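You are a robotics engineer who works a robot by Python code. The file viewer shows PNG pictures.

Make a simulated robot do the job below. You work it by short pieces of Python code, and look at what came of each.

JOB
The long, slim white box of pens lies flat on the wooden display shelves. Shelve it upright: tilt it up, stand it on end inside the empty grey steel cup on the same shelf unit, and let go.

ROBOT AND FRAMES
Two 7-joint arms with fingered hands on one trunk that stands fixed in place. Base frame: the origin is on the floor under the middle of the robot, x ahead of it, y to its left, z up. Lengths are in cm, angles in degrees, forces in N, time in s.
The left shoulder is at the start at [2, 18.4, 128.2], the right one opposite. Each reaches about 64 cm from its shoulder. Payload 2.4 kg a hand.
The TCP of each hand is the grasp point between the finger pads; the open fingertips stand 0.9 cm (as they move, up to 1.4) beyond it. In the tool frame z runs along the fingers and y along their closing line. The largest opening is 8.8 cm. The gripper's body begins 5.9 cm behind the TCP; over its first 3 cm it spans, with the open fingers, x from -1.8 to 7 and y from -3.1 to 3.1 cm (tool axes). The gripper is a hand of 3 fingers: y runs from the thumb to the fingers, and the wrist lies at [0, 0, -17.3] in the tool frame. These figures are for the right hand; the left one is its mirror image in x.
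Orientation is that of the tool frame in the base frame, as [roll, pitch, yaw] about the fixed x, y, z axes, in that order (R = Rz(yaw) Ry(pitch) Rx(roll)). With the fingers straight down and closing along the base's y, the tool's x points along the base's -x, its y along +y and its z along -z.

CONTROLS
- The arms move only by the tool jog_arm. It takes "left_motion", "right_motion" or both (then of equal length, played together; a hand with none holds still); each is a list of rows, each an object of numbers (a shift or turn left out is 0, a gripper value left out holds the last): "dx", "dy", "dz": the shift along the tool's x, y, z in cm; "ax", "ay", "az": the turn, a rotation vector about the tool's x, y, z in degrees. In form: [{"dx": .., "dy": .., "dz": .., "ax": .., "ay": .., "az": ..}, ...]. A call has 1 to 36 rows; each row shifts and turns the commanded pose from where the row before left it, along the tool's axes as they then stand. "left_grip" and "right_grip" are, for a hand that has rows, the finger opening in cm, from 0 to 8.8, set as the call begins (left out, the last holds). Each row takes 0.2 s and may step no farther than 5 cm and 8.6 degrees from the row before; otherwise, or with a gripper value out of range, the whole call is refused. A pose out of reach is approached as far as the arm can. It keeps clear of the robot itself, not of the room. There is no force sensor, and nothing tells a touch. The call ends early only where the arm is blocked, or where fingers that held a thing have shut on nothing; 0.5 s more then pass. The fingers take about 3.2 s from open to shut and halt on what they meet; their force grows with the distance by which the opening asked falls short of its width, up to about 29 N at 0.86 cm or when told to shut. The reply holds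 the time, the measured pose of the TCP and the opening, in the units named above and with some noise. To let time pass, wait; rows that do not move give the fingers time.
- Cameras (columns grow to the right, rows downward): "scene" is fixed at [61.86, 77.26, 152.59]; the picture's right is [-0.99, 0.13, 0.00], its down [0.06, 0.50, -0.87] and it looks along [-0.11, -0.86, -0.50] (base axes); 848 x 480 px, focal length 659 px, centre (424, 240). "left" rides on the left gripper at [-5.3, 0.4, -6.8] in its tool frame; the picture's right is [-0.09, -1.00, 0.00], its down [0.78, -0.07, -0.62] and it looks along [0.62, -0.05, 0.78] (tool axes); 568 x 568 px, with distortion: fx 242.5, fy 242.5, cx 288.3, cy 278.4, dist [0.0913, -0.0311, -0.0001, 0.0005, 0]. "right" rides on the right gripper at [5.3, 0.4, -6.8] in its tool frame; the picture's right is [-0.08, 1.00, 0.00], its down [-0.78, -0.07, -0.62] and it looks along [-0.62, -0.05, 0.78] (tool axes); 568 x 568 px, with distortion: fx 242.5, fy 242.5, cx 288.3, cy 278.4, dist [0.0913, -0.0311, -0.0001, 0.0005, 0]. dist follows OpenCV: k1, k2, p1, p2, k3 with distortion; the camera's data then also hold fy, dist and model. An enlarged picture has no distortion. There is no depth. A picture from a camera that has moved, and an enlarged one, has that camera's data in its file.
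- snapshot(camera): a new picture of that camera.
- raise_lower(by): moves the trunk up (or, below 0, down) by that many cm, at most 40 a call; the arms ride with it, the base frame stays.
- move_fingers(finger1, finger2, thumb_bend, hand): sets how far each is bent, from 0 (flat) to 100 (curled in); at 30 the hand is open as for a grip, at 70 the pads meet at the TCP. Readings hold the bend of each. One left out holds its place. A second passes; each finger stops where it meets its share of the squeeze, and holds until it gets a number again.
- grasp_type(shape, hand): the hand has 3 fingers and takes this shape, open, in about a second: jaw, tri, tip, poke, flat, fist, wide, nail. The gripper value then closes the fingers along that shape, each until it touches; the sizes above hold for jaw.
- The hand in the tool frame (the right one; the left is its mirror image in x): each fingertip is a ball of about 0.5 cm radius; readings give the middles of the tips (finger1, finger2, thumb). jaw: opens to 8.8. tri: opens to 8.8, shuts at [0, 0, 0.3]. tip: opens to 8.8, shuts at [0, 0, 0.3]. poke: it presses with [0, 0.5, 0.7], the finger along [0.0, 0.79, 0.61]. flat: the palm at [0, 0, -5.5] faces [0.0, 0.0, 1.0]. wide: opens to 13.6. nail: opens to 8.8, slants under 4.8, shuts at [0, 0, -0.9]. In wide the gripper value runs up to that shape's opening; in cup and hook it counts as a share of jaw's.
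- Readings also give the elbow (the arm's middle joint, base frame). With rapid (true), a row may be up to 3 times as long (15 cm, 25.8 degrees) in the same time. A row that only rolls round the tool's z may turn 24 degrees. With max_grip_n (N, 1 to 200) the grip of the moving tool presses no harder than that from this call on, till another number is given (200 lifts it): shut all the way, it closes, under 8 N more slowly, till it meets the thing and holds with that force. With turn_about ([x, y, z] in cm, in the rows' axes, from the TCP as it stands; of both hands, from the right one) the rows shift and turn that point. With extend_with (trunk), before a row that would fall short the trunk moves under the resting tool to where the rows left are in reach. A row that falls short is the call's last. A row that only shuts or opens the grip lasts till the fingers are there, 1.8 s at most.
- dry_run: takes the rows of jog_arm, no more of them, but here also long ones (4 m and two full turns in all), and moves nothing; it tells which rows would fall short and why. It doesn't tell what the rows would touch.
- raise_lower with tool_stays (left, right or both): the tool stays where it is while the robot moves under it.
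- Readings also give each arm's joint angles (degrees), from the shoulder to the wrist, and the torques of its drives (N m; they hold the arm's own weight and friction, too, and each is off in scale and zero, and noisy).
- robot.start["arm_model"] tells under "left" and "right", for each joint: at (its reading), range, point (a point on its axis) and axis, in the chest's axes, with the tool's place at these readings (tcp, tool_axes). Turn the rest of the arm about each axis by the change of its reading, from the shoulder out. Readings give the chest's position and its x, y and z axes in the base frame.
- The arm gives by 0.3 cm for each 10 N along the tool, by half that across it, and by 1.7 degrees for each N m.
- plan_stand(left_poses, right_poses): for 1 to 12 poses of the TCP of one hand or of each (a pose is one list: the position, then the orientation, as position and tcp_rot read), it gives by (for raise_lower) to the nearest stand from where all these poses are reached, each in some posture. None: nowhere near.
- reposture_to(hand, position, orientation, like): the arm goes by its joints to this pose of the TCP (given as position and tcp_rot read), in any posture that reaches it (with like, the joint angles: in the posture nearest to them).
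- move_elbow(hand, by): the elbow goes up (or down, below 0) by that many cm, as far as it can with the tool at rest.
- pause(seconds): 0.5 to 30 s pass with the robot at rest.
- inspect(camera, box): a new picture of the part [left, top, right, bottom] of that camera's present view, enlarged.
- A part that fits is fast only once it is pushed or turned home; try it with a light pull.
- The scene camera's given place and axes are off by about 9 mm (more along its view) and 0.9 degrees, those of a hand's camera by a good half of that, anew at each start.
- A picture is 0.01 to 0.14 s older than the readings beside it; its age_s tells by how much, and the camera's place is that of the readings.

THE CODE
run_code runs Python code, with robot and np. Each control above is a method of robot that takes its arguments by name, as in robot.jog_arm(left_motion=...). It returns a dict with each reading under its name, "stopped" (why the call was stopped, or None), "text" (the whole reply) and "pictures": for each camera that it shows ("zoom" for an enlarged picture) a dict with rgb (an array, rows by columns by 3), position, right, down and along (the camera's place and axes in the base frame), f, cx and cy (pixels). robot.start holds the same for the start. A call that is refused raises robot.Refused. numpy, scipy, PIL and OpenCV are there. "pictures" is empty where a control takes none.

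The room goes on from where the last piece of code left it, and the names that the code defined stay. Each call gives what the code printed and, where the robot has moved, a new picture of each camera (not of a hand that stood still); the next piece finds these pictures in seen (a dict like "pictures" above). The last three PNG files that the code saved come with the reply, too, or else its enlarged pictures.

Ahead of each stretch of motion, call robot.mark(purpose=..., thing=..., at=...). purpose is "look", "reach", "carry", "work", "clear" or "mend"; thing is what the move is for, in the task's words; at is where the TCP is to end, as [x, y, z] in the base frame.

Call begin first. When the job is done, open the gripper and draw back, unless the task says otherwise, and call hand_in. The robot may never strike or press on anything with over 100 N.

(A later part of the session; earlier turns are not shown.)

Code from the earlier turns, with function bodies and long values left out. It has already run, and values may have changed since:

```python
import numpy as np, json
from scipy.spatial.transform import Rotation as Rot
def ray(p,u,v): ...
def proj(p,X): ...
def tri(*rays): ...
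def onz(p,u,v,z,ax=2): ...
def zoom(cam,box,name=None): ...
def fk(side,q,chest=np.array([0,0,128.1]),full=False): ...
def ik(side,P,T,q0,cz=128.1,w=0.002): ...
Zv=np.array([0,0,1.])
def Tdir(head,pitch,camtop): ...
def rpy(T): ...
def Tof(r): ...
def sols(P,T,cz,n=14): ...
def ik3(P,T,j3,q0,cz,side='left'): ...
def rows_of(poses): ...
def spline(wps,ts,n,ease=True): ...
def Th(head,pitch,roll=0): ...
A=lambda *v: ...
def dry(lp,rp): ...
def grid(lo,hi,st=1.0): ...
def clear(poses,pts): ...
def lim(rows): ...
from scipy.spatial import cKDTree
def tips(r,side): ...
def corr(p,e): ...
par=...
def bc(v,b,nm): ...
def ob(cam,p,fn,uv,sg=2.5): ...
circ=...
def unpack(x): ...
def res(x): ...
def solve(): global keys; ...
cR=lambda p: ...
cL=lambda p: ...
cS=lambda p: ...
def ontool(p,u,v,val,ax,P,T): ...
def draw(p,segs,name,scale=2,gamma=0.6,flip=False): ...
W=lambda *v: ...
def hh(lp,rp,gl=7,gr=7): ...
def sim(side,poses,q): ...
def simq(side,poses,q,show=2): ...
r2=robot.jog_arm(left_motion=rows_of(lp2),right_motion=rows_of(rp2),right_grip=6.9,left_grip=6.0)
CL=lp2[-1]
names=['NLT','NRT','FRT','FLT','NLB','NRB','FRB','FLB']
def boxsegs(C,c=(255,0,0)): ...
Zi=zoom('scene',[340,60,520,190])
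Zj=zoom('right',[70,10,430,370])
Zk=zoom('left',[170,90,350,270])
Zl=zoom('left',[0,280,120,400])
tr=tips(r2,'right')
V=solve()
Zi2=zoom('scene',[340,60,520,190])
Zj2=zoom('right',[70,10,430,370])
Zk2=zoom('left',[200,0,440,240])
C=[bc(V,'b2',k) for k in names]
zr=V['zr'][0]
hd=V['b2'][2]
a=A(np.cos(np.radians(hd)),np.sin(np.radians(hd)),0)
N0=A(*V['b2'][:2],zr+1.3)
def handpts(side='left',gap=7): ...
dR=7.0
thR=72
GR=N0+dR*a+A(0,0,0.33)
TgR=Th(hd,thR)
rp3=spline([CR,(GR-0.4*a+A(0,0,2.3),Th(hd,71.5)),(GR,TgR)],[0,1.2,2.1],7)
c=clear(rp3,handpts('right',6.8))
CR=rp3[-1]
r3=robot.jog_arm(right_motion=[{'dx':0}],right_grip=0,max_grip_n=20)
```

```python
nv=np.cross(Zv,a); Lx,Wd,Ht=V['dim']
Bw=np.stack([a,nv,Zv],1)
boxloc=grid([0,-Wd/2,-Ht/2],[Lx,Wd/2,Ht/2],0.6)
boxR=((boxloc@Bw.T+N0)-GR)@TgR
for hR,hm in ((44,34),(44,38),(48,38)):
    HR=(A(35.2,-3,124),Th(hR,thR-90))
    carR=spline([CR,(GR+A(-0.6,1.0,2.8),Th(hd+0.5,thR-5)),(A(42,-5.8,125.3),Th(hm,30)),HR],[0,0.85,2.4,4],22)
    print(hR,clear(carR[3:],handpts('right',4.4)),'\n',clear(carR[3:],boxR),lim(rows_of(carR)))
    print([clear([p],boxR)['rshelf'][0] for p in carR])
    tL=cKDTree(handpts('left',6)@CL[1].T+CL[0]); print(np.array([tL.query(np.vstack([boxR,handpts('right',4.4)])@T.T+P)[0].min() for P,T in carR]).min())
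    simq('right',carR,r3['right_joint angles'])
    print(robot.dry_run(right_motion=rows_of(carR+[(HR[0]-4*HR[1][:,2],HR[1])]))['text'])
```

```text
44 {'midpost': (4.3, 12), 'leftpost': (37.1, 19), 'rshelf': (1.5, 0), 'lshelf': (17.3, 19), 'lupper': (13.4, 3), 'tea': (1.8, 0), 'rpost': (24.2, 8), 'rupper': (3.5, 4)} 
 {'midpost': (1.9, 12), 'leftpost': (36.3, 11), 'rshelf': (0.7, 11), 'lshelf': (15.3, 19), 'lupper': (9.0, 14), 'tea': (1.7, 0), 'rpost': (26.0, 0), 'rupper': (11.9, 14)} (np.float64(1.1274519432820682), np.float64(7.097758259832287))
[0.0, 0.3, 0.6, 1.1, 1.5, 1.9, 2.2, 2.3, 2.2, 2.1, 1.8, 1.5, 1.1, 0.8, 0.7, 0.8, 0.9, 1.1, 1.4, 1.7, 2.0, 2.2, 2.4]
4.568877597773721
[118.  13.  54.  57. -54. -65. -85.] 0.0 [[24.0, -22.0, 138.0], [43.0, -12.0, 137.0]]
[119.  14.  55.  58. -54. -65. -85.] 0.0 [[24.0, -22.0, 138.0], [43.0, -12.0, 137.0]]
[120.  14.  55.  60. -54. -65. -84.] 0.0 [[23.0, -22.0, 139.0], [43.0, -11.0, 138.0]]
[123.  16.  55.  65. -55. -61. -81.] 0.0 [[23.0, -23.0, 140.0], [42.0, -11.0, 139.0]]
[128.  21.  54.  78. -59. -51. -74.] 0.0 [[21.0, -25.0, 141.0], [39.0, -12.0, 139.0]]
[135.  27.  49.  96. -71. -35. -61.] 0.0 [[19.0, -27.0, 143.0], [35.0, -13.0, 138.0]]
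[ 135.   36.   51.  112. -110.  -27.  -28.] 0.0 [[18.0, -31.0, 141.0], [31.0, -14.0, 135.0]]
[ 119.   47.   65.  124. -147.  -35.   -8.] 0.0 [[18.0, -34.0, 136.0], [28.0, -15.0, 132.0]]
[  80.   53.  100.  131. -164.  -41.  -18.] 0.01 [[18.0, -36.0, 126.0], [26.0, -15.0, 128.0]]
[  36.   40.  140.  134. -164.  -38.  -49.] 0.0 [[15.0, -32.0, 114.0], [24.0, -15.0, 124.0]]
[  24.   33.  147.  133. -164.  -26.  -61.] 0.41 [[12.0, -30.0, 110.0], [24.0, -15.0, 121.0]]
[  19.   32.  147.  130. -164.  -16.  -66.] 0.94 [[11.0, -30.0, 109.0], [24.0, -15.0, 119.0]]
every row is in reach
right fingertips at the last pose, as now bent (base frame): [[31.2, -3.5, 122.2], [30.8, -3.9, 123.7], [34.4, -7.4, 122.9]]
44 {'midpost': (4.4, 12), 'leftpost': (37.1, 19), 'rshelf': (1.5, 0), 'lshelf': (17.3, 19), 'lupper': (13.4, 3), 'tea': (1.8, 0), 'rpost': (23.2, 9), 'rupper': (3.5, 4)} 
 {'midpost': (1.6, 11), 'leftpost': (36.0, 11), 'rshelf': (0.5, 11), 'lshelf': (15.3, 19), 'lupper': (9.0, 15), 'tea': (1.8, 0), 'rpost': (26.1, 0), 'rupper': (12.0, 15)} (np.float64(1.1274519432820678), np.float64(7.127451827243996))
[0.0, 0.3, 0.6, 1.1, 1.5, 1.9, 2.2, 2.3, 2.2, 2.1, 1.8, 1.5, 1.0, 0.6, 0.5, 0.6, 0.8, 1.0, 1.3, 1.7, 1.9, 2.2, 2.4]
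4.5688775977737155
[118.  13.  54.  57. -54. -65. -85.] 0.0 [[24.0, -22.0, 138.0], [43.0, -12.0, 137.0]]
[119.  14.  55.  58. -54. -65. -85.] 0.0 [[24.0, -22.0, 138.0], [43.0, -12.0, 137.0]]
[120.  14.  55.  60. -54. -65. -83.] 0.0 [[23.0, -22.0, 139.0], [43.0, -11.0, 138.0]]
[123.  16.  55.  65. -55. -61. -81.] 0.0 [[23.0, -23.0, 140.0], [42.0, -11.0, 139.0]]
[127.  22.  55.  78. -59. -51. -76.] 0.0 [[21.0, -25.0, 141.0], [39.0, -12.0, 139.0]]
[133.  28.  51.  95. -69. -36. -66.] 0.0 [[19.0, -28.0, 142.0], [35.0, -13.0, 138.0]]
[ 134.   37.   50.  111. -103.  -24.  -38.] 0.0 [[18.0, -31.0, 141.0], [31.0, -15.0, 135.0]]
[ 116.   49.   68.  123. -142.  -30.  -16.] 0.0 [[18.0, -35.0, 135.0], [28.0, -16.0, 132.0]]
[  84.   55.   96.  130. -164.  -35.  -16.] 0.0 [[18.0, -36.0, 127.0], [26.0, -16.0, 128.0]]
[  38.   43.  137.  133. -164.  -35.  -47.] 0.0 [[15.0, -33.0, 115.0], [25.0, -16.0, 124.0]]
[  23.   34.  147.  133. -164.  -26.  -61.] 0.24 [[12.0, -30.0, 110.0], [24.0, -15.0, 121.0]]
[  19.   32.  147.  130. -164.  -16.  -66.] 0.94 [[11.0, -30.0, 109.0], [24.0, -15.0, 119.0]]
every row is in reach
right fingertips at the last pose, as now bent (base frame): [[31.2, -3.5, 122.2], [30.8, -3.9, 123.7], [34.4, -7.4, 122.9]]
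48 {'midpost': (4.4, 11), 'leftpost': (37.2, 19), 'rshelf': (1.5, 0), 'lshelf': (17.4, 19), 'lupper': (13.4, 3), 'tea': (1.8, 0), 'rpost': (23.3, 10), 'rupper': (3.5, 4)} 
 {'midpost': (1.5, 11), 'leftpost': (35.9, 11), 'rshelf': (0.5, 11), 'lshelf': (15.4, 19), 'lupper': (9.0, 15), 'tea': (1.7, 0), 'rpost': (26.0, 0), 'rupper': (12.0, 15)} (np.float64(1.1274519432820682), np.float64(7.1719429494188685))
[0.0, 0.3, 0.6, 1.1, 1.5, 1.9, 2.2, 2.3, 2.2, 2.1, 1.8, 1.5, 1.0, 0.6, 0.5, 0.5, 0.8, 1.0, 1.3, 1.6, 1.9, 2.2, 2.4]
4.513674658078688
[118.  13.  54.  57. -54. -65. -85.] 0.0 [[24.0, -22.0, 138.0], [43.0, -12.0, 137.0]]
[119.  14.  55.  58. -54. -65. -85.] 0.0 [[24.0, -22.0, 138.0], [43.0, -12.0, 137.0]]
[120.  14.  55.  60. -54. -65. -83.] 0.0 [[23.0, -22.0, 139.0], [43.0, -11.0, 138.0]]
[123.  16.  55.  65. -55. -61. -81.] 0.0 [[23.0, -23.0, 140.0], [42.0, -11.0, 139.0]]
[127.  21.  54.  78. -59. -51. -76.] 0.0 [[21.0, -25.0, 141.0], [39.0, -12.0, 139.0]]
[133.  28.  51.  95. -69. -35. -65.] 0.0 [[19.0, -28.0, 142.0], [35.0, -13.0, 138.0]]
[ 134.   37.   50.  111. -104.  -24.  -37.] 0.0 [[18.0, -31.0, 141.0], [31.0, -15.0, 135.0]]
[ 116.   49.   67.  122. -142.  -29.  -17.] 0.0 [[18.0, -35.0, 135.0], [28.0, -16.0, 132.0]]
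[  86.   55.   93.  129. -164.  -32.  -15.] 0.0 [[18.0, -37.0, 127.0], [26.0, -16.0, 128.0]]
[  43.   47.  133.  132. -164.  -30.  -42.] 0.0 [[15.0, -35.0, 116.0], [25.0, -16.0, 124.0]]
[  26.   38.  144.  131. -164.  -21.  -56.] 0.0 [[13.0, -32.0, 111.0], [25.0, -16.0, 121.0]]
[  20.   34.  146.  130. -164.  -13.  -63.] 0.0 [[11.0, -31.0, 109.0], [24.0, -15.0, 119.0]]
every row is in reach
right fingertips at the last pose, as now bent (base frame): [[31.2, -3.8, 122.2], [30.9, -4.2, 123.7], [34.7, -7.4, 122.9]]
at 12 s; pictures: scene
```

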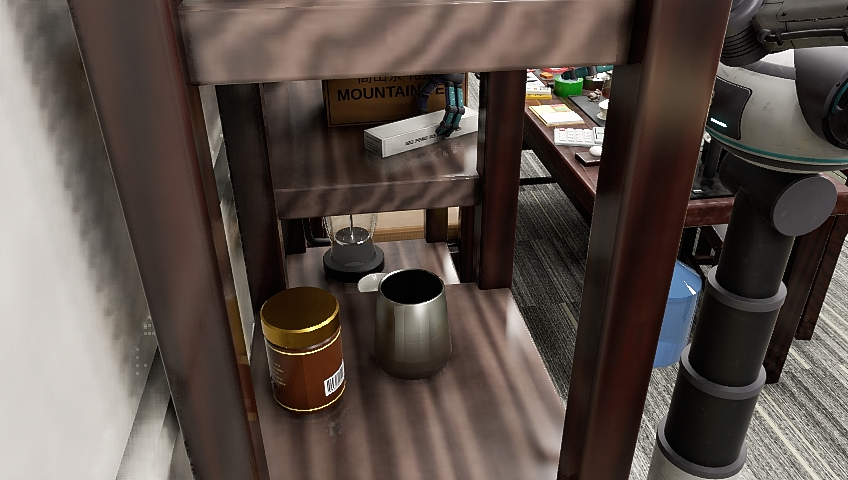

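```python
hR=49
HR=(A(35.6,-3.2,125.5),Th(hR,thR-90))
carR=spline([CR,(GR+A(-0.6,0.9,2.8),Th(hd,thR-4)),(A(41.3,-6.4,126.2),Th(35,30)),HR],[0,0.7,2.1,4],24)
c1=clear(carR[3:],handpts('right',4.4));c2=clear(carR[6:],boxR)
print(c1,'\n',c2,lim(rows_of(carR)))
print([clear([p],boxR)['rshelf'][0] for p in carR])
dl=np.array([tL.query(np.vstack([boxR,handpts('right',4.4)])@T.T+P)[0].min() for P,T in carR]).min(); print(dl)
simq('right',carR,r3['right_joint angles'],3)
d=robot.dry_run(right_motion=rows_of(carR+[(HR[0]-4*HR[1][:,2],HR[1])]))['text']; print(d)
assert min(v[0] for v in c1.values())>1.5 and min(v[0] for v in c2.values())>1.7 and dl>3 and 'every row' in d
robot.mark(purpose='carry',thing='white box of pens',at=[float(v) for v in HR[0]])
r4=robot.jog_arm(right_motion=rows_of(carR)); CR=carR[-1]
print(r4['text'])
```

```text
{'midpost': (5.0, 11), 'leftpost': (37.4, 21), 'rshelf': (1.6, 0), 'lshelf': (18.4, 21), 'lupper': (13.3, 2), 'tea': (1.9, 0), 'rpost': (23.8, 8), 'rupper': (3.2, 5)} 
 {'midpost': (2.4, 9), 'leftpost': (36.8, 9), 'rshelf': (1.6, 8), 'lshelf': (16.7, 18), 'lupper': (8.3, 12), 'tea': (2.3, 0), 'rpost': (26.6, 0), 'rupper': (10.8, 13)} (np.float64(1.2874693322971877), np.float64(7.072625060618049))
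[0.0, 0.3, 0.7, 1.2, 1.7, 2.1, 2.4, 2.6, 2.6, 2.6, 2.4, 2.3, 2.1, 1.8, 1.6, 1.6, 1.6, 1.7, 1.8, 1.9, 1.9, 2.0, 2.0, 2.0, 2.0]
4.929745384594265
[118.  13.  54.  57. -54. -65. -85.] 0.0 [[24.0, -22.0, 138.0], [43.0, -12.0, 137.0]]
[119.  14.  55.  58. -53. -66. -84.] 0.0 [[23.0, -22.0, 138.0], [43.0, -11.0, 138.0]]
[123.  16.  55.  65. -55. -62. -81.] 0.0 [[23.0, -23.0, 140.0], [41.0, -11.0, 139.0]]
[133.  26.  52.  90. -65. -43. -67.] 0.0 [[20.0, -27.0, 142.0], [36.0, -13.0, 139.0]]
[ 136.   39.   51.  116. -112.  -27.  -28.] 0.0 [[17.0, -32.0, 141.0], [30.0, -15.0, 136.0]]
[ 113.   53.   70.  129. -157.  -33.   -5.] 0.0 [[17.0, -36.0, 134.0], [26.0, -16.0, 131.0]]
[  57.   53.  122.  133. -164.  -34.  -30.] 0.0 [[16.0, -36.0, 120.0], [25.0, -16.0, 126.0]]
[  32.   42.  142.  132. -164.  -24.  -50.] 0.0 [[14.0, -33.0, 113.0], [25.0, -16.0, 123.0]]
[  25.   36.  145.  130. -164.  -14.  -58.] 0.0 [[12.0, -31.0, 111.0], [25.0, -16.0, 120.0]]
every row is in reach
right fingertips at the last pose, as now bent (base frame): [[31.6, -4.1, 123.7], [31.3, -4.5, 125.2], [35.2, -7.6, 124.4]]
Traceback (most recent call last):
  File "code25", line 11, in <module>
    assert min(v[0] for v in c1.values())>1.5 and min(v[0] for v in c2.values())>1.7 and dl>3 and 'every row' in d
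           ^^^^^^^^^^^^^^^^^^^^^^^^^^^^^^^^^^^^^^^^^^^^^^^^^^^^^^^^^^^^^^^^^^^^^^^^^^^^^^^^^^^^^^^^^^^^^^^^^^^^^^^
AssertionError
at 12 s; pictures: scene
```

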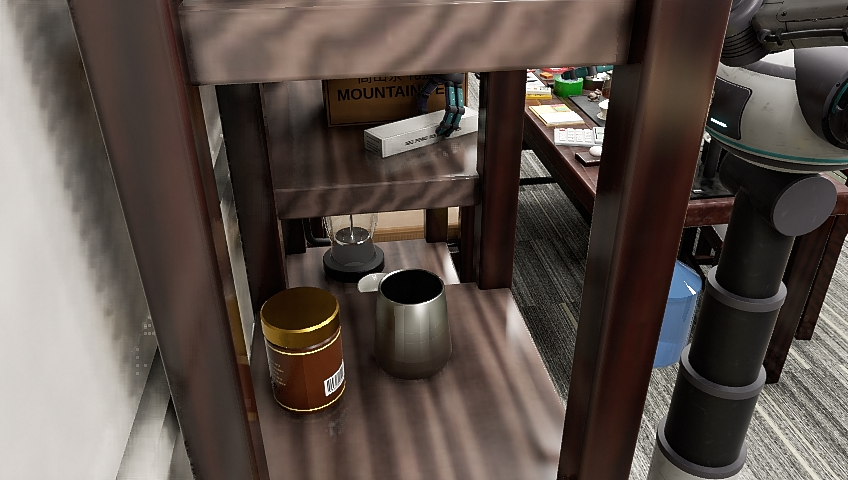

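```python
HR=(A(35.4,-3.2,126),Th(hR,thR-90))
carR=spline([CR,(GR+A(-0.6,0.9,2.9),Th(hd,thR-4)),(A(41.1,-6.4,126.8),Th(35,30)),HR],[0,0.7,2.1,4],23)
c1=clear(carR[3:],handpts('right',4.4));c2=clear(carR[6:],boxR)
print(c1,'\n',c2,lim(rows_of(carR)))
dl=np.array([tL.query(np.vstack([boxR,handpts('right',4.4)])@T.T+P)[0].min() for P,T in carR]).min(); print(dl)
d=robot.dry_run(right_motion=rows_of(carR+[(HR[0]-4*HR[1][:,2],HR[1])]))['text']; print(d)
assert min(v[0] for v in c1.values())>1.5 and min(v[0] for v in c2.values())>1.7 and dl>3 and 'every row' in d
robot.mark(purpose='carry',thing='white box of pens',at=[float(v) for v in HR[0]])
r4=robot.jog_arm(right_motion=rows_of(carR)); CR=carR[-1]
print(r4['text'])
```

```text
{'midpost': (5.1, 10), 'leftpost': (37.4, 20), 'rshelf': (1.7, 0), 'lshelf': (18.9, 20), 'lupper': (13.3, 3), 'tea': (1.9, 0), 'rpost': (23.8, 7), 'rupper': (2.9, 4)} 
 {'midpost': (2.4, 8), 'leftpost': (36.8, 8), 'rshelf': (2.1, 8), 'lshelf': (17.2, 17), 'lupper': (7.8, 11), 'tea': (2.4, 0), 'rpost': (26.7, 0), 'rupper': (10.2, 12)} (np.float64(1.416601262191502), np.float64(7.395947383959907))
4.7784855775219155
every row is in reach
right fingertips at the last pose, as now bent (base frame): [[31.4, -4.1, 124.2], [31.1, -4.5, 125.7], [35.0, -7.6, 124.9]]
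time: 17.1
left_position: [32.63, 4.85, 132.0]
left_tcp_rot: [-179.4, 67.9, 128.5]
left_finger_gap: 5.98
left_shape: jaw
left_bend: [43.0, 43.0, 43.0]
left_fingertips: [[-0.84, 3.5, 0.3], [0.76, 3.52, 0.3], [-0.08, -3.61, 0.29]]
left_joint angles: [155.6, 50.5, 44.8, 133.0, 76.9, 12.1, -38.1]
left_joint torques: [3.62, -2.07, 2.15, -1.42, -0.1, -0.2, 0.07]
left_elbow: [10.71, 35.93, 142.37]
right_position: [35.28, -3.02, 125.94]
right_tcp_rot: [0.5, 72.0, 49.5]
right_finger_gap: 3.8
right_shape: jaw
right_bend: [54.0, 54.0, 50.0]
right_fingertips: [[0.82, 2.34, 0.27], [-0.77, 2.26, 0.31], [0.02, -2.68, 0.16]]
right_joint angles: [25.0, 36.3, 145.2, 131.1, -164.9, -15.6, -56.5]
right_joint torques: [4.7, 1.61, 2.32, 1.55, -0.03, 0.41, 0.04]
right_elbow: [12.46, -31.43, 111.16]
right joints allow a turn about the tool's z of: [230.0, -110.0]
trunk travel left (down, up): [-49.5, 33.5]
chest position: [-0.01, -0.06, 128.0]
chest axes: [[1.0, 0.0, -0.0002], [0.0, 1.0, -0.0001], [0.0002, 0.0001, 1.0]]
at 17 s; pictures: scene, right
```

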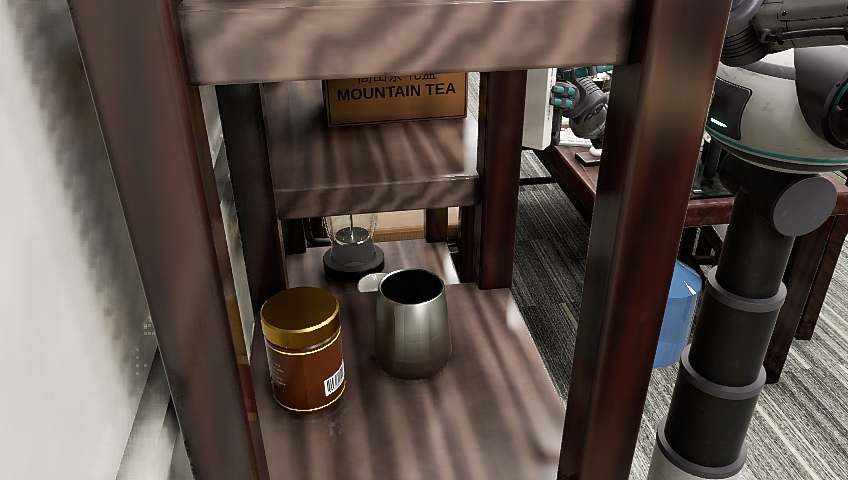

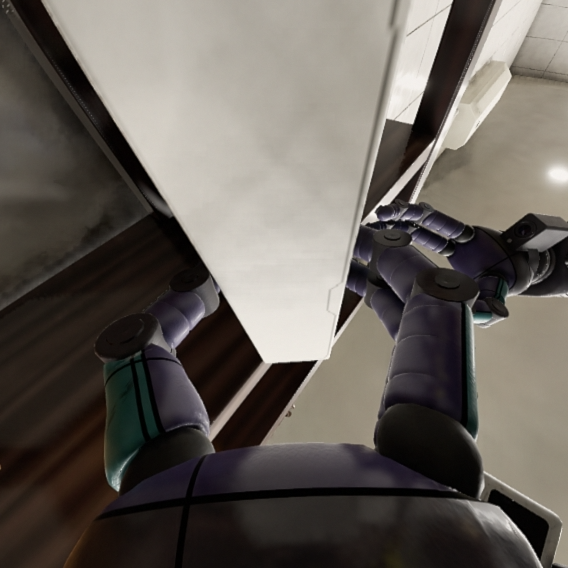

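```python
def pose(r,side): return np.array(r[side+'_position']),Tof(r[side+'_tcp_rot'])
P3,T3=pose(r3,'right');P4,T4=pose(r4,'right')
C4=(np.array(C)-P3)@T3@T4.T+P4; N4=(N0-P3)@T3@T4.T+P4; B4=T4@T3.T@Bw
print(C4,N4,B4)
L4=robot.snapshot(camera='left')['pictures']['left']
Zm=zoom('scene',[480,55,640,165])
draw(cL(L4),boxsegs(C4),'a.png',2,1); draw(cS(Zm),boxsegs(C4),'b.png',1,1); draw(Zl,[],'c.png',1,0.8)
dL=13.0; phi=18; hL=np.degrees(np.arctan2(-B4[1,1],-B4[0,1])); print(hL)
HL=(N4+dL*B4[:,0],Th(hL,phi))
hz=-B4[:,1]
lp3=spline([CL,(HL[0]-4.6*hz+A(0,0,0.2),Th(hL-2,phi+1)),HL],[0,1.1,2],10)
tb=cKDTree(boxloc@B4.T+N4)
print(np.array([tb.query(handpts('left',6)@T.T+P)[0].min() for P,T in lp3]),hh(lp3,[CR]*11,6,4),clear(lp3,handpts('left',6)))
print(np.array([p[0] for p in lp3]))
simq('left',lp3,r4['left_joint angles'])
```

```text
[[ 33.09  -2.38 118.95]
 [ 36.39  -5.27 118.94]
 [ 36.44  -5.24 135.62]
 [ 33.15  -2.35 135.62]
 [ 34.8   -0.44 118.94]
 [ 38.1   -3.33 118.93]
 [ 38.15  -3.3  135.61]
 [ 34.85  -0.4  135.62]] [ 35.59  -2.86 118.94] [[ 0.   -0.75 -0.66]
 [ 0.    0.66 -0.75]
 [ 1.    0.    0.  ]]
-41.260195139541864
[4.71 4.37 3.84 3.16 2.51 2.2  1.43 1.19 1.32 1.54 1.7 ] [5.36 5.04 4.63 4.29 4.06 3.98 3.75 3.58 3.44 3.53 3.65] {'midpost': (2.9, 10), 'leftpost': (22.7, 0), 'rshelf': (11.5, 10), 'lshelf': (26.8, 0), 'lupper': (7.5, 10), 'tea': (12.0, 10), 'rpost': (33.8, 10), 'rupper': (8.5, 10)}
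[[ 32.5    5.   132.  ]
 [ 32.41   4.45 132.03]
 [ 32.31   3.64 132.08]
 [ 32.23   2.67 132.11]
 [ 32.18   1.62 132.14]
 [ 32.17   0.58 132.14]
 [ 32.32  -0.39 132.14]
 [ 33.06  -1.25 132.1 ]
 [ 34.05  -1.96 132.04]
 [ 34.99  -2.49 131.98]
 [ 35.63  -2.83 131.94]]
[156.  51.  44. 133.  77.  12. -39.] 0.0 [[10.0, 36.0, 142.0], [23.0, 18.0, 139.0]]
[148.  51.  55. 135.  62.  21. -23.] 0.0 [[12.0, 36.0, 142.0], [22.0, 16.0, 138.0]]
[141.  47.  64. 137.  51.  32.  -7.] 0.0 [[14.0, 34.0, 142.0], [21.0, 13.0, 138.0]]
[138.  40.  69. 136.  45.  40.   2.] 0.0 [[16.0, 32.0, 142.0], [20.0, 11.0, 138.0]]
[135.  35.  70. 131.  43.  41.   3.] 0.0 [[17.0, 30.0, 142.0], [22.0, 9.0, 138.0]]
[133.  33.  70. 127.  41.  40.   3.] 0.0 [[18.0, 29.0, 142.0], [23.0, 8.0, 137.0]]
at 17 s; pictures: a.png, b.png, c.png
```

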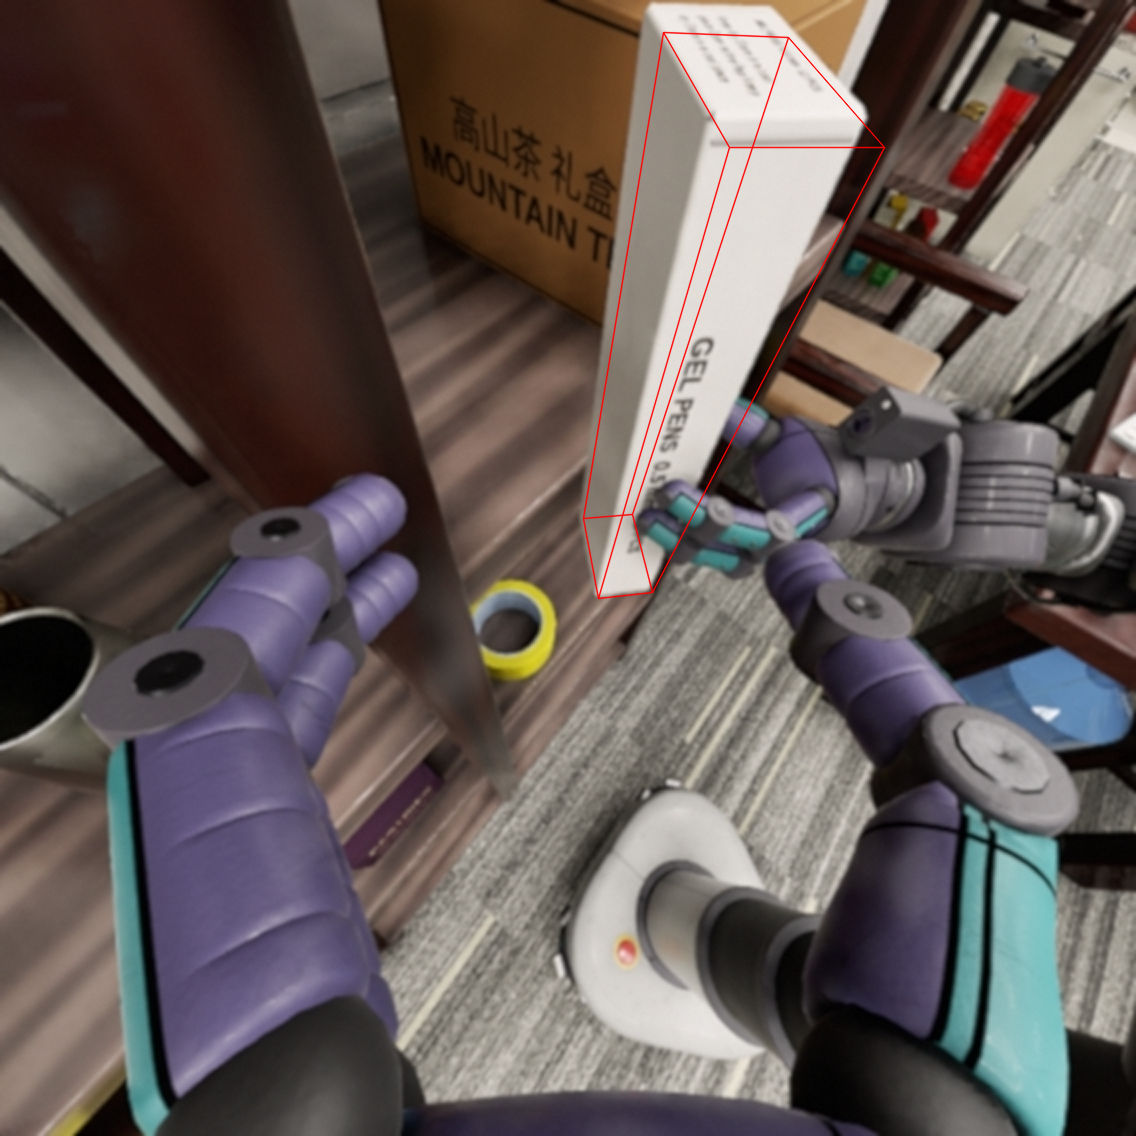

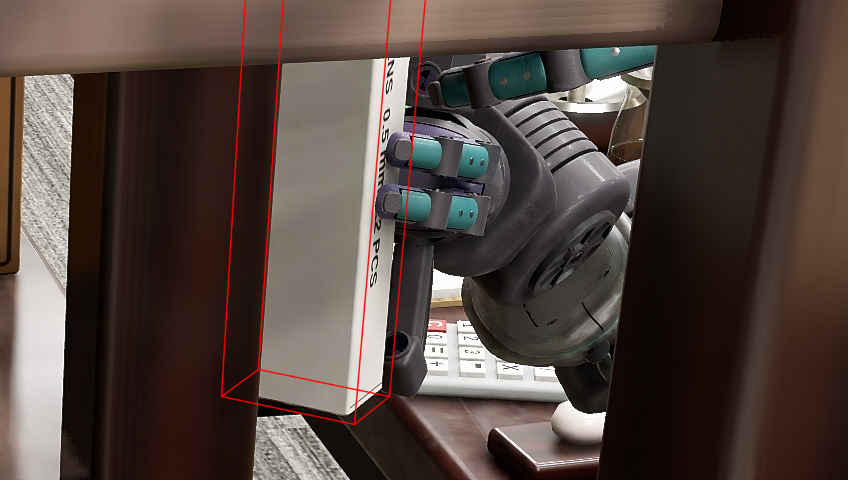

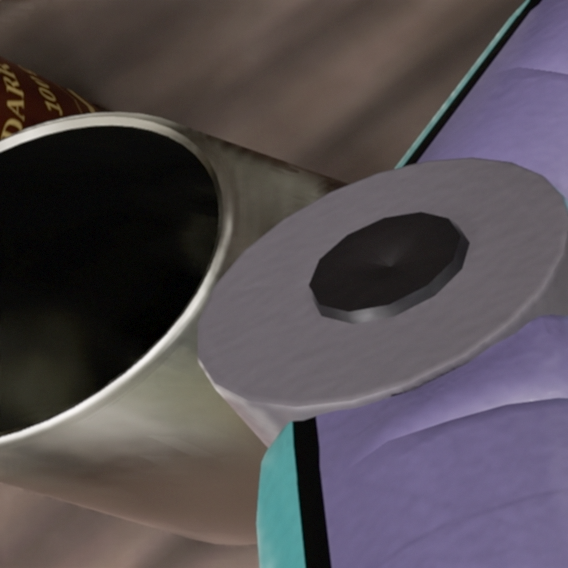

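```python
HL=(N4+dL*B4[:,0]-0.3*B4[:,2]+0.15*B4[:,1]+A(0,0,0.1),Th(hL,phi))
lp3=spline([CL,(HL[0]-4.6*hz-0.35*B4[:,2]+A(0,0,0.1),Th(hL-2,phi+1)),HL],[0,1.1,2],9)
print(clear(lp3,handpts('left',6)))
robot.mark(purpose='reach',thing='white box of pens',at=[float(v) for v in HL[0]])
r5=robot.jog_arm(left_motion=rows_of(lp3)); CL=lp3[-1]
print(r5['stopped'],r5['left_position'],HL[0],r5['left_tcp_rot'],r5['left_bend'])
assert r5['stopped'] is None and np.linalg.norm(np.array(r5['left_position'])-HL[0])<0.4
r5=robot.jog_arm(left_motion=[{'dx':0}],left_grip=0,max_grip_n=20)
print(r5['text'])
```

```text
{'midpost': (2.6, 9), 'leftpost': (22.7, 0), 'rshelf': (11.6, 9), 'lshelf': (26.8, 0), 'lupper': (7.3, 9), 'tea': (12.2, 9), 'rpost': (34.1, 9), 'rupper': (8.3, 9)}
None [35.82, -2.78, 132.05] [ 35.72  -2.51 132.04] [-179.5, 72.2, 139.4] [43.0, 43.0, 43.0]
time: 21.9
left_position: [35.83, -2.77, 132.01]
left_tcp_rot: [-179.9, 71.9, 139.0]
left_finger_gap: 2.07
left_shape: jaw
left_bend: [63.0, 63.0, 59.0]
left_fingertips: [[-0.8, 1.36, 0.28], [0.76, 1.31, 0.24], [0.0, -1.77, 0.2]]
left_joint angles: [132.9, 32.9, 69.1, 126.4, 41.2, 39.2, 3.2]
left_joint torques: [5.3, -0.33, 2.36, -1.25, -0.19, -0.08, 0.04]
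left_elbow: [18.11, 29.54, 141.95]
right_position: [35.29, -3.02, 125.94]
right_tcp_rot: [0.5, 72.0, 49.5]
right_finger_gap: 3.8
right_shape: jaw
right_bend: [54.0, 54.0, 50.0]
right_fingertips: [[0.82, 2.34, 0.27], [-0.77, 2.26, 0.31], [0.02, -2.68, 0.16]]
right_joint angles: [25.0, 36.3, 145.2, 131.1, -165.0, -15.7, -56.5]
right_joint torques: [4.57, 1.74, 2.42, 1.59, -0.02, 0.36, 0.04]
right_elbow: [12.46, -31.43, 111.16]
left joints allow a turn about the tool's z of: [270.0, -230.0]
trunk travel left (down, up): [-49.5, 33.5]
chest position: [-0.0, -0.07, 128.0]
chest axes: [[1.0, 0.0, -0.0003], [0.0, 1.0, 0.0], [0.0003, 0.0, 1.0]]
at 22 s; pictures: scene, left
```

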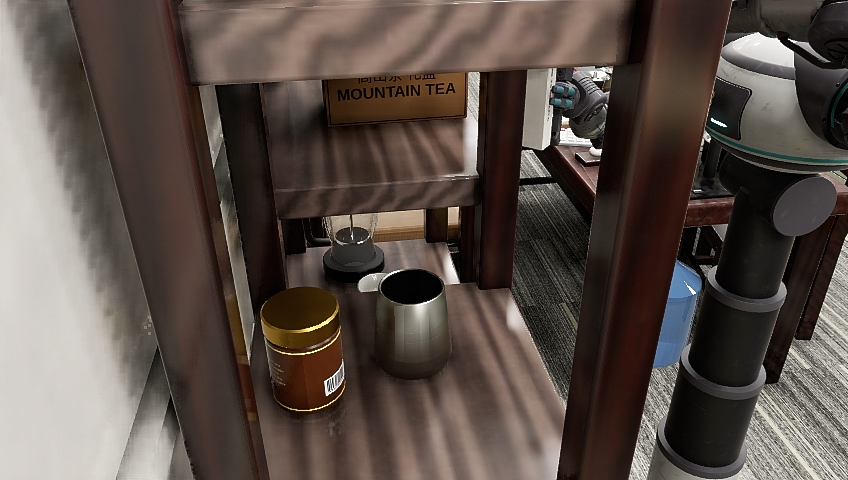

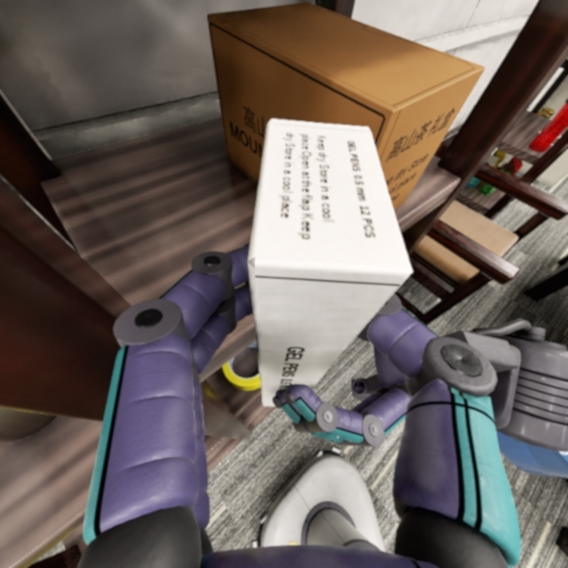

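```python
hv=A(np.cos(np.radians(hR)),np.sin(np.radians(hR)),0)
RB=(A(32.3,-9.5,123.5),Th(hR+9,thR-90))
rp4=spline([CR,(CR[0]-3*hv+A(0,0,-1),Th(hR+3,thR-90)),RB],[0,1,2.1],6)
print(np.array([tb.query(handpts('right',7)@T.T+P)[0].min() for P,T in rp4]),hh([CL]*7,rp4,2.6,7),clear(rp4,handpts('right',7)))
simq('right',rp4,r5['right_joint angles'])
d=robot.dry_run(right_motion=rows_of(rp4))['text']; print(d); assert 'every row' in d
robot.mark(purpose='clear',thing='white box of pens',at=[float(v) for v in RB[0]])
r6=robot.jog_arm(right_motion=[{'dx':0}],right_grip=7.0)
print(r6['stopped'],r6['right_finger_gap'],r6['left_finger_gap'])
assert r6['right_finger_gap']>6.3 and r6['left_finger_gap']>1.7
r6=robot.jog_arm(right_motion=rows_of(rp4)); CR=rp4[-1]
print(r6['text'])
Zn=zoom('left',[150,100,480,430],'zn.png'); Zo=zoom('scene',[480,55,640,165],'zo.png')
```

```text
[1.23 1.23 1.18 1.64 2.82 4.18 5.12] [2.78 2.81 3.34 4.57 5.93 6.95 7.71] {'midpost': (7.1, 0), 'leftpost': (36.8, 0), 'rshelf': (5.3, 6), 'lshelf': (18.9, 0), 'lupper': (16.4, 0), 'tea': (6.5, 6), 'rpost': (19.9, 6), 'rupper': (19.1, 0)}
[  25.   36.  145.  131. -164.  -15.  -57.] 0.0 [[13.0, -31.0, 111.0], [25.0, -16.0, 121.0]]
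[  22.   42.  147.  133. -163.  -11.  -56.] 0.0 [[11.0, -33.0, 111.0], [24.0, -17.0, 120.0]]
[  19.   54.  147.  133. -120.    2.  -92.] 0.05 [[9.0, -37.0, 114.0], [23.0, -20.0, 119.0]]
[  28.   68.  133.  130. -129.   18.  -76.] 0.0 [[9.0, -40.0, 119.0], [24.0, -23.0, 118.0]]
right hand would fall short: row 4 (row 4: joint 3, 5 at its end (1 is at the shoulder); short by 1.9 cm and 2.0 degrees; another posture of the arm reaches the last pose; with extend_with the robot looks for a place from which the rows are in reach)
right fingertips at the last pose, as now bent (base frame): [[30.6, -7.8, 122.9], [30.3, -8.2, 124.4], [34.6, -10.7, 123.6]]
Traceback (most recent call last):
  File "code29", line 7, in <module>
    d=robot.dry_run(right_motion=rows_of(rp4))['text']; print(d); assert 'every row' in d
                                                                         ^^^^^^^^^^^^^^^^
AssertionError
at 22 s; pictures: scene
```

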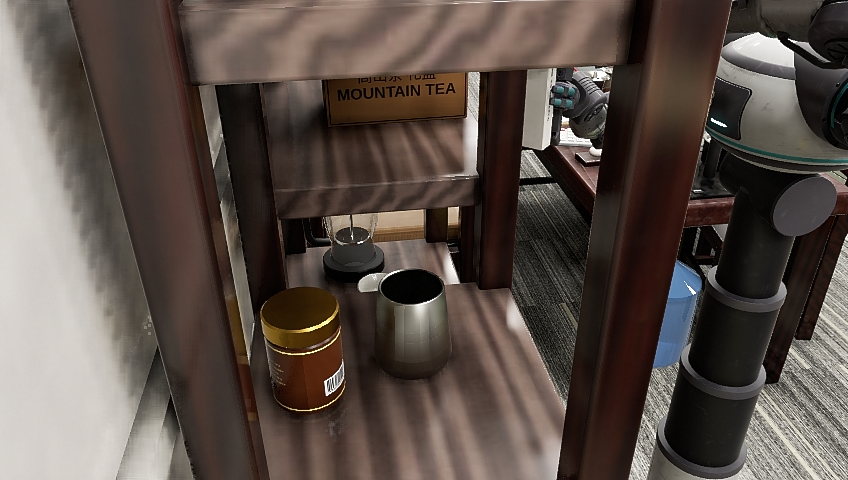

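```python
for dh,pp,zz in [(12,-8,125),(16,-6,125),(10,-10,126),(16,-2,124),(8,-4,126)]:
    RB=(A(32.5,-9,zz),Th(hR+dh,pp))
    rp4=spline([CR,(CR[0]-3*hv+A(0,0,(zz-126)/2),Th(hR+dh*0.45,-18+(pp+18)*0.47)),RB],[0,1,2.1],6)
    print(dh,pp,zz,np.array([tb.query(handpts('right',7)@T.T+P)[0].min() for P,T in rp4]),hh([CL]*7,rp4,2.6,7))
    simq('right',rp4,r5['right_joint angles'])
    print(robot.dry_run(right_motion=rows_of(rp4))['text'].split('\n')[0])
```

```text
12 -8 125 [1.23 1.23 1.15 1.55 2.63 3.78 4.56] [2.78 2.76 3.2  4.28 5.12 5.77 6.27]
[  25.   36.  145.  131. -164.  -15.  -57.] 0.0 [[13.0, -31.0, 111.0], [25.0, -16.0, 121.0]]
[  26.   45.  145.  134. -159.  -13.  -55.] 0.0 [[12.0, -34.0, 113.0], [24.0, -18.0, 121.0]]
[  31.   61.  140.  134. -151.   -3.  -51.] 0.0 [[10.0, -39.0, 118.0], [24.0, -21.0, 122.0]]
[  43.   72.  127.  132. -152.    8.  -43.] 0.0 [[9.0, -41.0, 122.0], [24.0, -24.0, 123.0]]
every row is in reach
16 -6 125 [1.23 1.23 1.13 1.46 2.48 3.58 4.33] [2.78 2.76 3.24 4.37 5.18 5.89 6.41]
[  25.   36.  145.  131. -164.  -15.  -57.] 0.0 [[13.0, -31.0, 111.0], [25.0, -16.0, 121.0]]
[  28.   47.  144.  133. -157.  -12.  -54.] 0.0 [[12.0, -35.0, 114.0], [24.0, -18.0, 121.0]]
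[  40.   65.  131.  133. -150.    2.  -48.] 0.0 [[11.0, -39.0, 120.0], [24.0, -22.0, 122.0]]
[  58.   74.  112.  129. -159.   14.  -32.] 0.0 [[10.0, -41.0, 124.0], [25.0, -25.0, 123.0]]
every row is in reach
10 -10 126 [1.23 1.23 1.16 1.58 2.71 3.86 4.65] [2.78 2.67 2.98 3.96 4.43 5.02 5.49]
[  25.   36.  145.  131. -164.  -15.  -57.] 0.0 [[13.0, -31.0, 111.0], [25.0, -16.0, 121.0]]
[  25.   44.  146.  134. -159.  -14.  -55.] 0.0 [[12.0, -34.0, 113.0], [24.0, -18.0, 121.0]]
[  28.   59.  144.  135. -152.   -5.  -51.] 0.0 [[10.0, -38.0, 117.0], [23.0, -21.0, 122.0]]
[  35.   70.  136.  134. -149.    5.  -46.] 0.0 [[9.0, -40.0, 121.0], [24.0, -24.0, 123.0]]
every row is in reach
16 -2 124 [1.23 1.22 1.14 1.48 2.52 3.62 4.38] [2.78 2.85 3.45 4.67 5.85 6.61 7.15]
[  25.   36.  145.  131. -164.  -15.  -57.] 0.0 [[13.0, -31.0, 111.0], [25.0, -16.0, 121.0]]
[  28.   48.  143.  134. -157.  -12.  -55.] 0.0 [[12.0, -35.0, 114.0], [24.0, -18.0, 121.0]]
[  44.   67.  127.  133. -148.    1.  -49.] 0.0 [[11.0, -40.0, 121.0], [24.0, -22.0, 123.0]]
[  69.   75.  101.  129. -162.   13.  -29.] 0.0 [[10.0, -41.0, 125.0], [25.0, -25.0, 123.0]]
every row is in reach
8 -4 126 [1.23 1.23 1.17 1.65 2.84 4.04 4.85] [2.78 2.67 2.94 3.85 4.39 4.9  5.33]
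[  25.   36.  145.  131. -164.  -15.  -57.] 0.0 [[13.0, -31.0, 111.0], [25.0, -16.0, 121.0]]
[  26.   45.  146.  135. -159.  -16.  -55.] 0.0 [[12.0, -34.0, 113.0], [24.0, -18.0, 122.0]]
[  32.   61.  143.  138. -148.  -11.  -52.] 0.0 [[11.0, -39.0, 118.0], [23.0, -21.0, 124.0]]
[  45.   74.  129.  137. -141.   -2.  -50.] 0.0 [[9.0, -41.0, 123.0], [23.0, -23.0, 125.0]]
every row is in reach
at 22 s; pictures: scene
```

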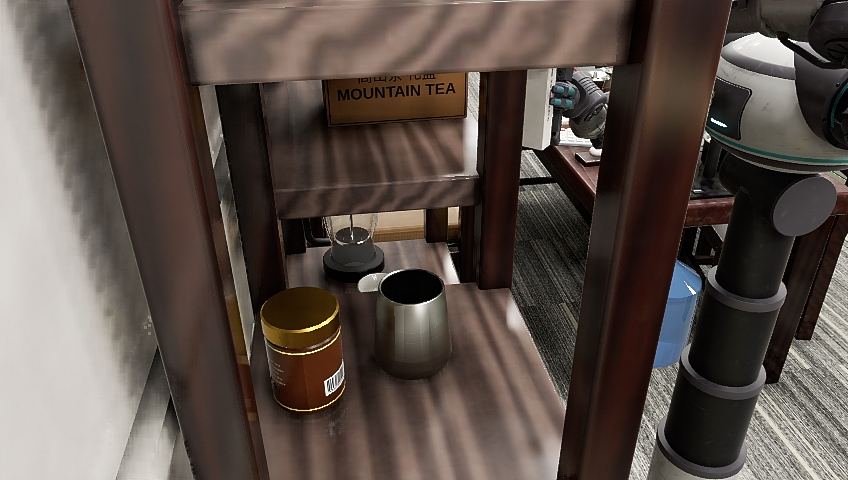

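```python
dh,pp,zz=11,-7,125
RB=(A(32.5,-8.8,zz),Th(hR+dh,pp))
rp4=spline([CR,(CR[0]-3*hv+A(0,0,(zz-126)/2),Th(hR+dh*0.45,-18+(pp+18)*0.47)),RB],[0,1,2.1],6)
d=robot.dry_run(right_motion=rows_of(rp4))['text']; assert 'every row' in d
robot.mark(purpose='clear',thing='white box of pens',at=[float(v) for v in RB[0]])
r6=robot.jog_arm(right_motion=[{'dx':0}],right_grip=7.0)
print(r6['stopped'],r6['right_finger_gap'],r6['left_finger_gap'])
assert r6['right_finger_gap']>6.3 and r6['left_finger_gap']>1.7
r6=robot.jog_arm(right_motion=rows_of(rp4)); CR=rp4[-1]
print(r6['text'])
Zn=zoom('left',[150,100,480,430],'zn.png'); Zo=zoom('scene',[480,55,640,165],'zo.png')
```

```text
None 6.93 2.07
time: 25.3
left_position: [35.77, -2.78, 132.05]
left_tcp_rot: [-180.0, 72.0, 138.8]
left_finger_gap: 2.07
left_shape: jaw
left_bend: [63.0, 63.0, 59.0]
left_fingertips: [[-0.8, 1.36, 0.28], [0.8, 1.37, 0.25], [0.06, -1.71, 0.22]]
left_joint angles: [132.8, 33.0, 69.1, 126.6, 41.0, 39.4, 3.3]
left_joint torques: [5.57, -0.17, 2.54, -1.51, -0.27, -0.03, 0.03]
left_elbow: [18.11, 29.54, 141.95]
right_position: [32.52, -8.76, 125.02]
right_tcp_rot: [-1.0, 83.0, 59.0]
right_finger_gap: 6.91
right_shape: jaw
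right_bend: [38.0, 38.0, 40.0]
right_fingertips: [[0.81, 4.05, 0.5], [-0.75, 4.01, 0.42], [-0.01, -4.11, 0.26]]
right_joint angles: [44.5, 72.8, 125.3, 133.4, -140.5, 6.2, -54.3]
right_joint torques: [4.13, 3.35, 2.82, 0.82, 0.01, 0.19, 0.02]
right_elbow: [9.74, -40.61, 122.62]
right joints allow a turn about the tool's z of: [260.0, -140.0]
trunk travel left (down, up): [-49.5, 33.5]
chest position: [0.09, -0.02, 128.26]
chest axes: [[1.0, 0.0, -0.0003], [0.0, 1.0, 0.0001], [0.0003, -0.0001, 1.0]]
at 25 s; pictures: scene, right, zn.png, zo.png
```

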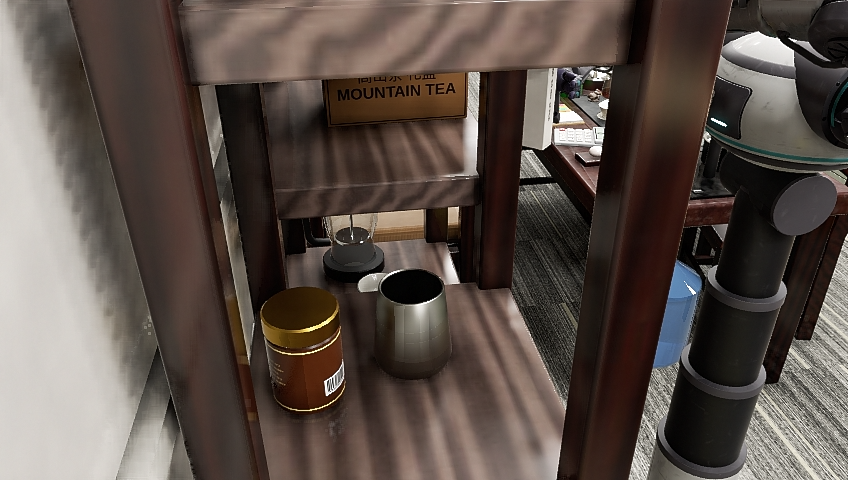

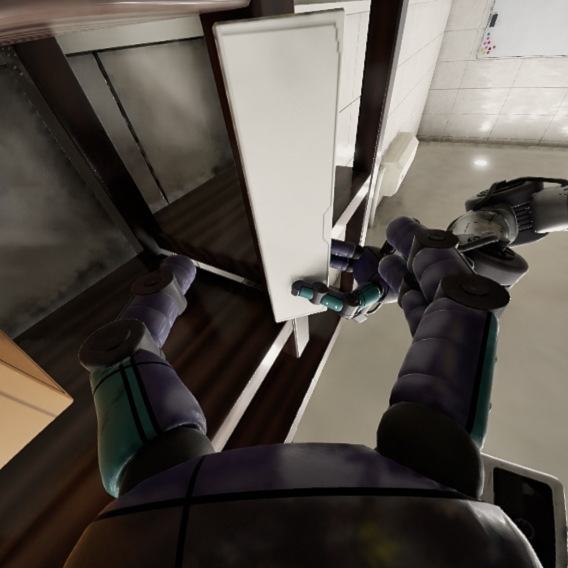

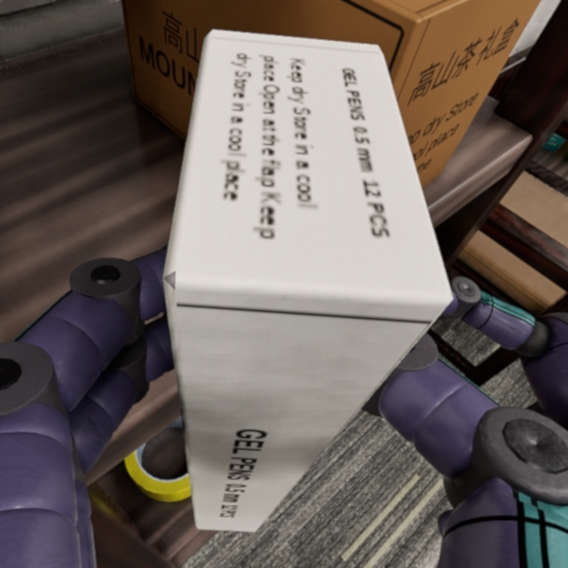

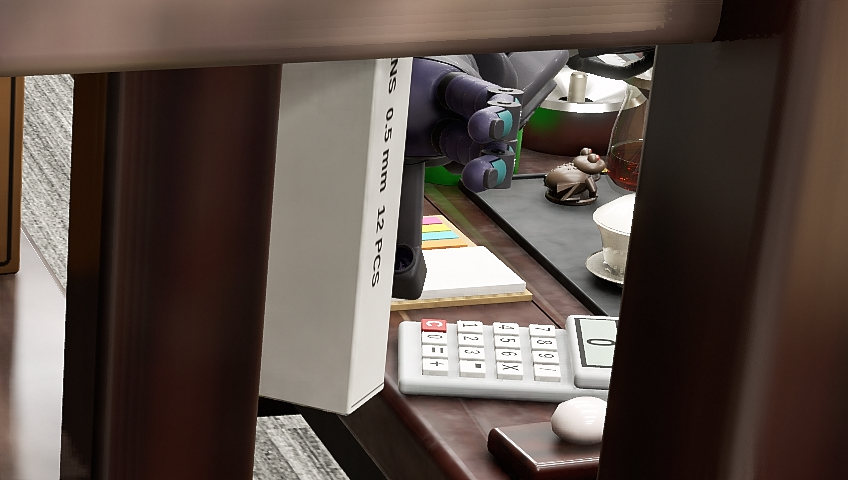

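```python
R6=seen['right']; P6,T6=pose(r6,'left')
par.update(V); par['h']=np.zeros(6)
Bt0=T6.T@B4; Nt0=T6.T@(N4-P6)
def hb(v,key='h'): return Nt0+v[key][:3],Rot.from_rotvec(np.radians(v[key][3:])).as_matrix()@Bt0
def hc(v,nm,P,T,key='h'):
    Nt,Bt=hb(v,key); Lx,W,H=v['dim']
    return P+T@(Nt+Bt@A(Lx if nm[0]=='F' else 0,W/2 if nm[1]=='L' else -W/2,H/2 if nm[2]=='T' else -H/2))
for cam,p,d,sg in [('left',Zn,{'FRB':(207,28),'FRT':(381,44),'FLB':(162,283),'FLT':(455,300)},6),('left',Zn,{'NLB':(194,529),'NLT':(255,533)},2.5),('scene',Zo,{'NLB':(346,416),'NLT':(384,388)},2.5),
    ('right',R6,{'NRT':(212,22),'NLT':(345,8),'FRT':(276,323)},2)]:
    for nm,uv in d.items(): ob(cam,p,lambda v,nm=nm:hc(v,nm,P6,T6),uv,sg)
circ.append(('left',Zl,[(0,153),(60,132),(120,126),(180,144),(219,215),(200,290),(150,350),(80,403),(0,436)],0.1))
V=solve()
Nt,Bt=hb(V); print(Nt,T6@Bt,P6+T6@Nt)
boxL=boxloc@Bt.T+Nt
def upright(head):
    T=Th(head,phi); ax=T@Bt[:,0]; w=np.cross(ax,Zv)
    return Rot.from_rotvec(w).as_matrix()@T
cup=V['cup']; Tc=upright(-15)
def at(bz,T=Tc,xy=None): return (A(*(cup[:2] if xy is None else xy),bz)-T@Nt,T)
AB=at(cup[2]+1.8)
toC=spline([CL,(A(34.6,5,130.8),Th(-46,phi)),(A(38.2,14.3,129),Th(-39,phi)),AB],[0,0.8,1.6,3.2],18)
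print(AB[0],clear(toC,handpts('left',2.6)),'\n',clear(toC,boxL),lim(rows_of(toC)))
simq('left',toC+[at(104.2)],r6['left_joint angles'])
print(robot.dry_run(left_motion=rows_of(toC+[at(104.0)]))['text'])
```

```text
scene [0.27 0.5  0.22 0.25 0.58 1.1 ] +- [0.31 0.29 0.42 0.19 0.2  0.19]
right [-0.05  0.48 -0.1   0.08  0.32  0.27] +- [0.08 0.09 0.1  0.14 0.13 0.2 ]
left [-0.25 -0.28  0.58 -0.01 -0.14  0.18] +- [0.07 0.06 0.07 0.2  0.2  0.18]
dim [16.69  4.41  2.58] +- [0.08 0.04 0.04]
zr [118.58] +- [0.08]
b0 [40.97 -5.51 32.96] +- [0.06 0.06 0.31]
b1 [ 41.77 -10.91  29.96] +- [0.05 0.06 0.23]
tea [ 41.82 -15.9  131.92] +- [0.08 0.09 0.1 ]
rc [40.5   2.63] +- [0.08 0.08]
lc [ 40.77   7.66 103.38] +- [0.16 0.29 0.38]
cup [ 54.89  18.92 112.61   3.27] +- [0.11 0.11 0.11 0.02]
b2 [ 41.96 -12.28  28.24] +- [0.07 0.09 0.38]
h [-0.16  0.11  0.02  0.59 -0.05  0.32] +- [0.08 0.08 0.07 0.79 0.28 0.33]
rms 0.5545717897334277 [-0.7 -0.1 -0.5  1.1  0.  -0.8 -0.8  0.8  0.1 -0.2  0.7 -1.5 -0.8 -0.7  0.3 -0.5 -0.1  0.1  0.   0.3 -0.5 -0.8  0.3 -0.2 -0.6  0.5  0.7 -0.5  0.2
  0.5 -0.3  0.5 -0.1  0.2  0.2  0.6 -0.5 -0.3  0.2  0.4  0.3 -0.3  0.6 -0.9  0.1  0.7 -0.9  0.3 -0.1 -0.2 -0.   0.2 -0.3  0.2 -0.2  0.2 -0.5 -0.2
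 -0.2  0.3 -0.5  0.1 -0.   0.6  1.4  1.5  0.1  0.7  0.5  0.  -0.6  0.2  1.2  0.2 -0.9  0.7 -0.5  1.   0.2  0.4 -0.5  0.2  0.3  0.2 -0.6  0.4 -0.
  0.1  0.1 -0.1  1.   0.5  0.7  0.9  0.4 -0.2 -0.5  0.3  0.4  0.6 -0.2 -0.8  0.5  0.1 -0.4 -0.8  0.5 -1.1  0.7  0.  -0.3  0.4  0.8  0.4  0.1 -0.5
 -0.1 -1.2 -0.2  0.2 -0.4 -0.6  0.2 -0.4 -0.2 -0.   0.1  0.  -0.1 -0.6  0.5 -0.1 -0.2 -0.1  0.2  0.3  0.2  0.2 -0.2 -0.3  0.1 -0.2  0.4  0.1  0.1
  0.1 -0.1 -0.2  0.4 -0.   0.2  0.5  0.5  0.9  0.2  0.4  1.   1.8 -0.8 -0.9  1.2 -0.  -0.4  0.5 -0.2  1.6 -0.2  0.2  0.9  0.8]
[12.34 -0.06  4.  ] [[ 0.   -0.74 -0.67]
 [ 0.    0.67 -0.74]
 [ 1.    0.    0.  ]] [ 35.72  -2.82 119.08]
[ 54.91  18.96 127.38] {'midpost': (2.7, 6), 'leftpost': (10.5, 17), 'rshelf': (11.0, 6), 'lshelf': (21.4, 18), 'lupper': (3.9, 13), 'tea': (12.6, 0), 'rpost': (35.1, 0), 'rupper': (8.3, 0)} 
 {'midpost': (2.5, 7), 'leftpost': (16.7, 14), 'rshelf': (2.2, 0), 'lshelf': (10.7, 17), 'lupper': (7.6, 5), 'tea': (12.0, 0), 'rpost': (35.2, 0), 'rupper': (10.8, 0)} (np.float64(3.239281231479174), np.float64(3.313277556898813))
[133.  33.  69. 127.  42.  39.   3.] 0.0 [[18.0, 29.0, 142.0], [23.0, 8.0, 137.0]]
[134.  39.  67. 130.  41.  36.   1.] 0.0 [[17.0, 31.0, 141.0], [23.0, 10.0, 137.0]]
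[137.  47.  63. 133.  43.  29.  -6.] 0.0 [[15.0, 34.0, 140.0], [23.0, 14.0, 137.0]]
[143.  57.  52. 135.  48.  21. -17.] 0.0 [[12.0, 37.0, 139.0], [23.0, 18.0, 136.0]]
[156.  62.  32. 131.  55.  11. -30.] 0.0 [[9.0, 39.0, 139.0], [25.0, 23.0, 135.0]]
[152.  63.  32. 125.  52.  12. -29.] 0.0 [[10.0, 39.0, 138.0], [26.0, 25.0, 134.0]]
[141.  61.  41. 117.  46.  16. -23.] 0.0 [[12.0, 39.0, 137.0], [29.0, 25.0, 133.0]]
[131.  55.  48. 106.  42.  18. -17.] 0.0 [[15.0, 37.0, 137.0], [33.0, 25.0, 133.0]]
[125.  48.  51.  94.  41.  18. -14.] 0.0 [[17.0, 35.0, 137.0], [36.0, 24.0, 133.0]]
[121.  41.  51.  84.  43.  17. -13.] 0.0 [[19.0, 33.0, 137.0], [39.0, 23.0, 133.0]]
[94. 46. 71. 84. 13. 21. -2.] 0.0 [[20.0, 34.0, 128.0], [39.0, 23.0, 123.0]]
every row is in reach
left fingertips at the last pose, as now bent (base frame): [[55.8, 20.1, 117.7], [55.4, 20.2, 116.2], [54.7, 17.1, 117.0]]
at 25 s; pictures: scene
```

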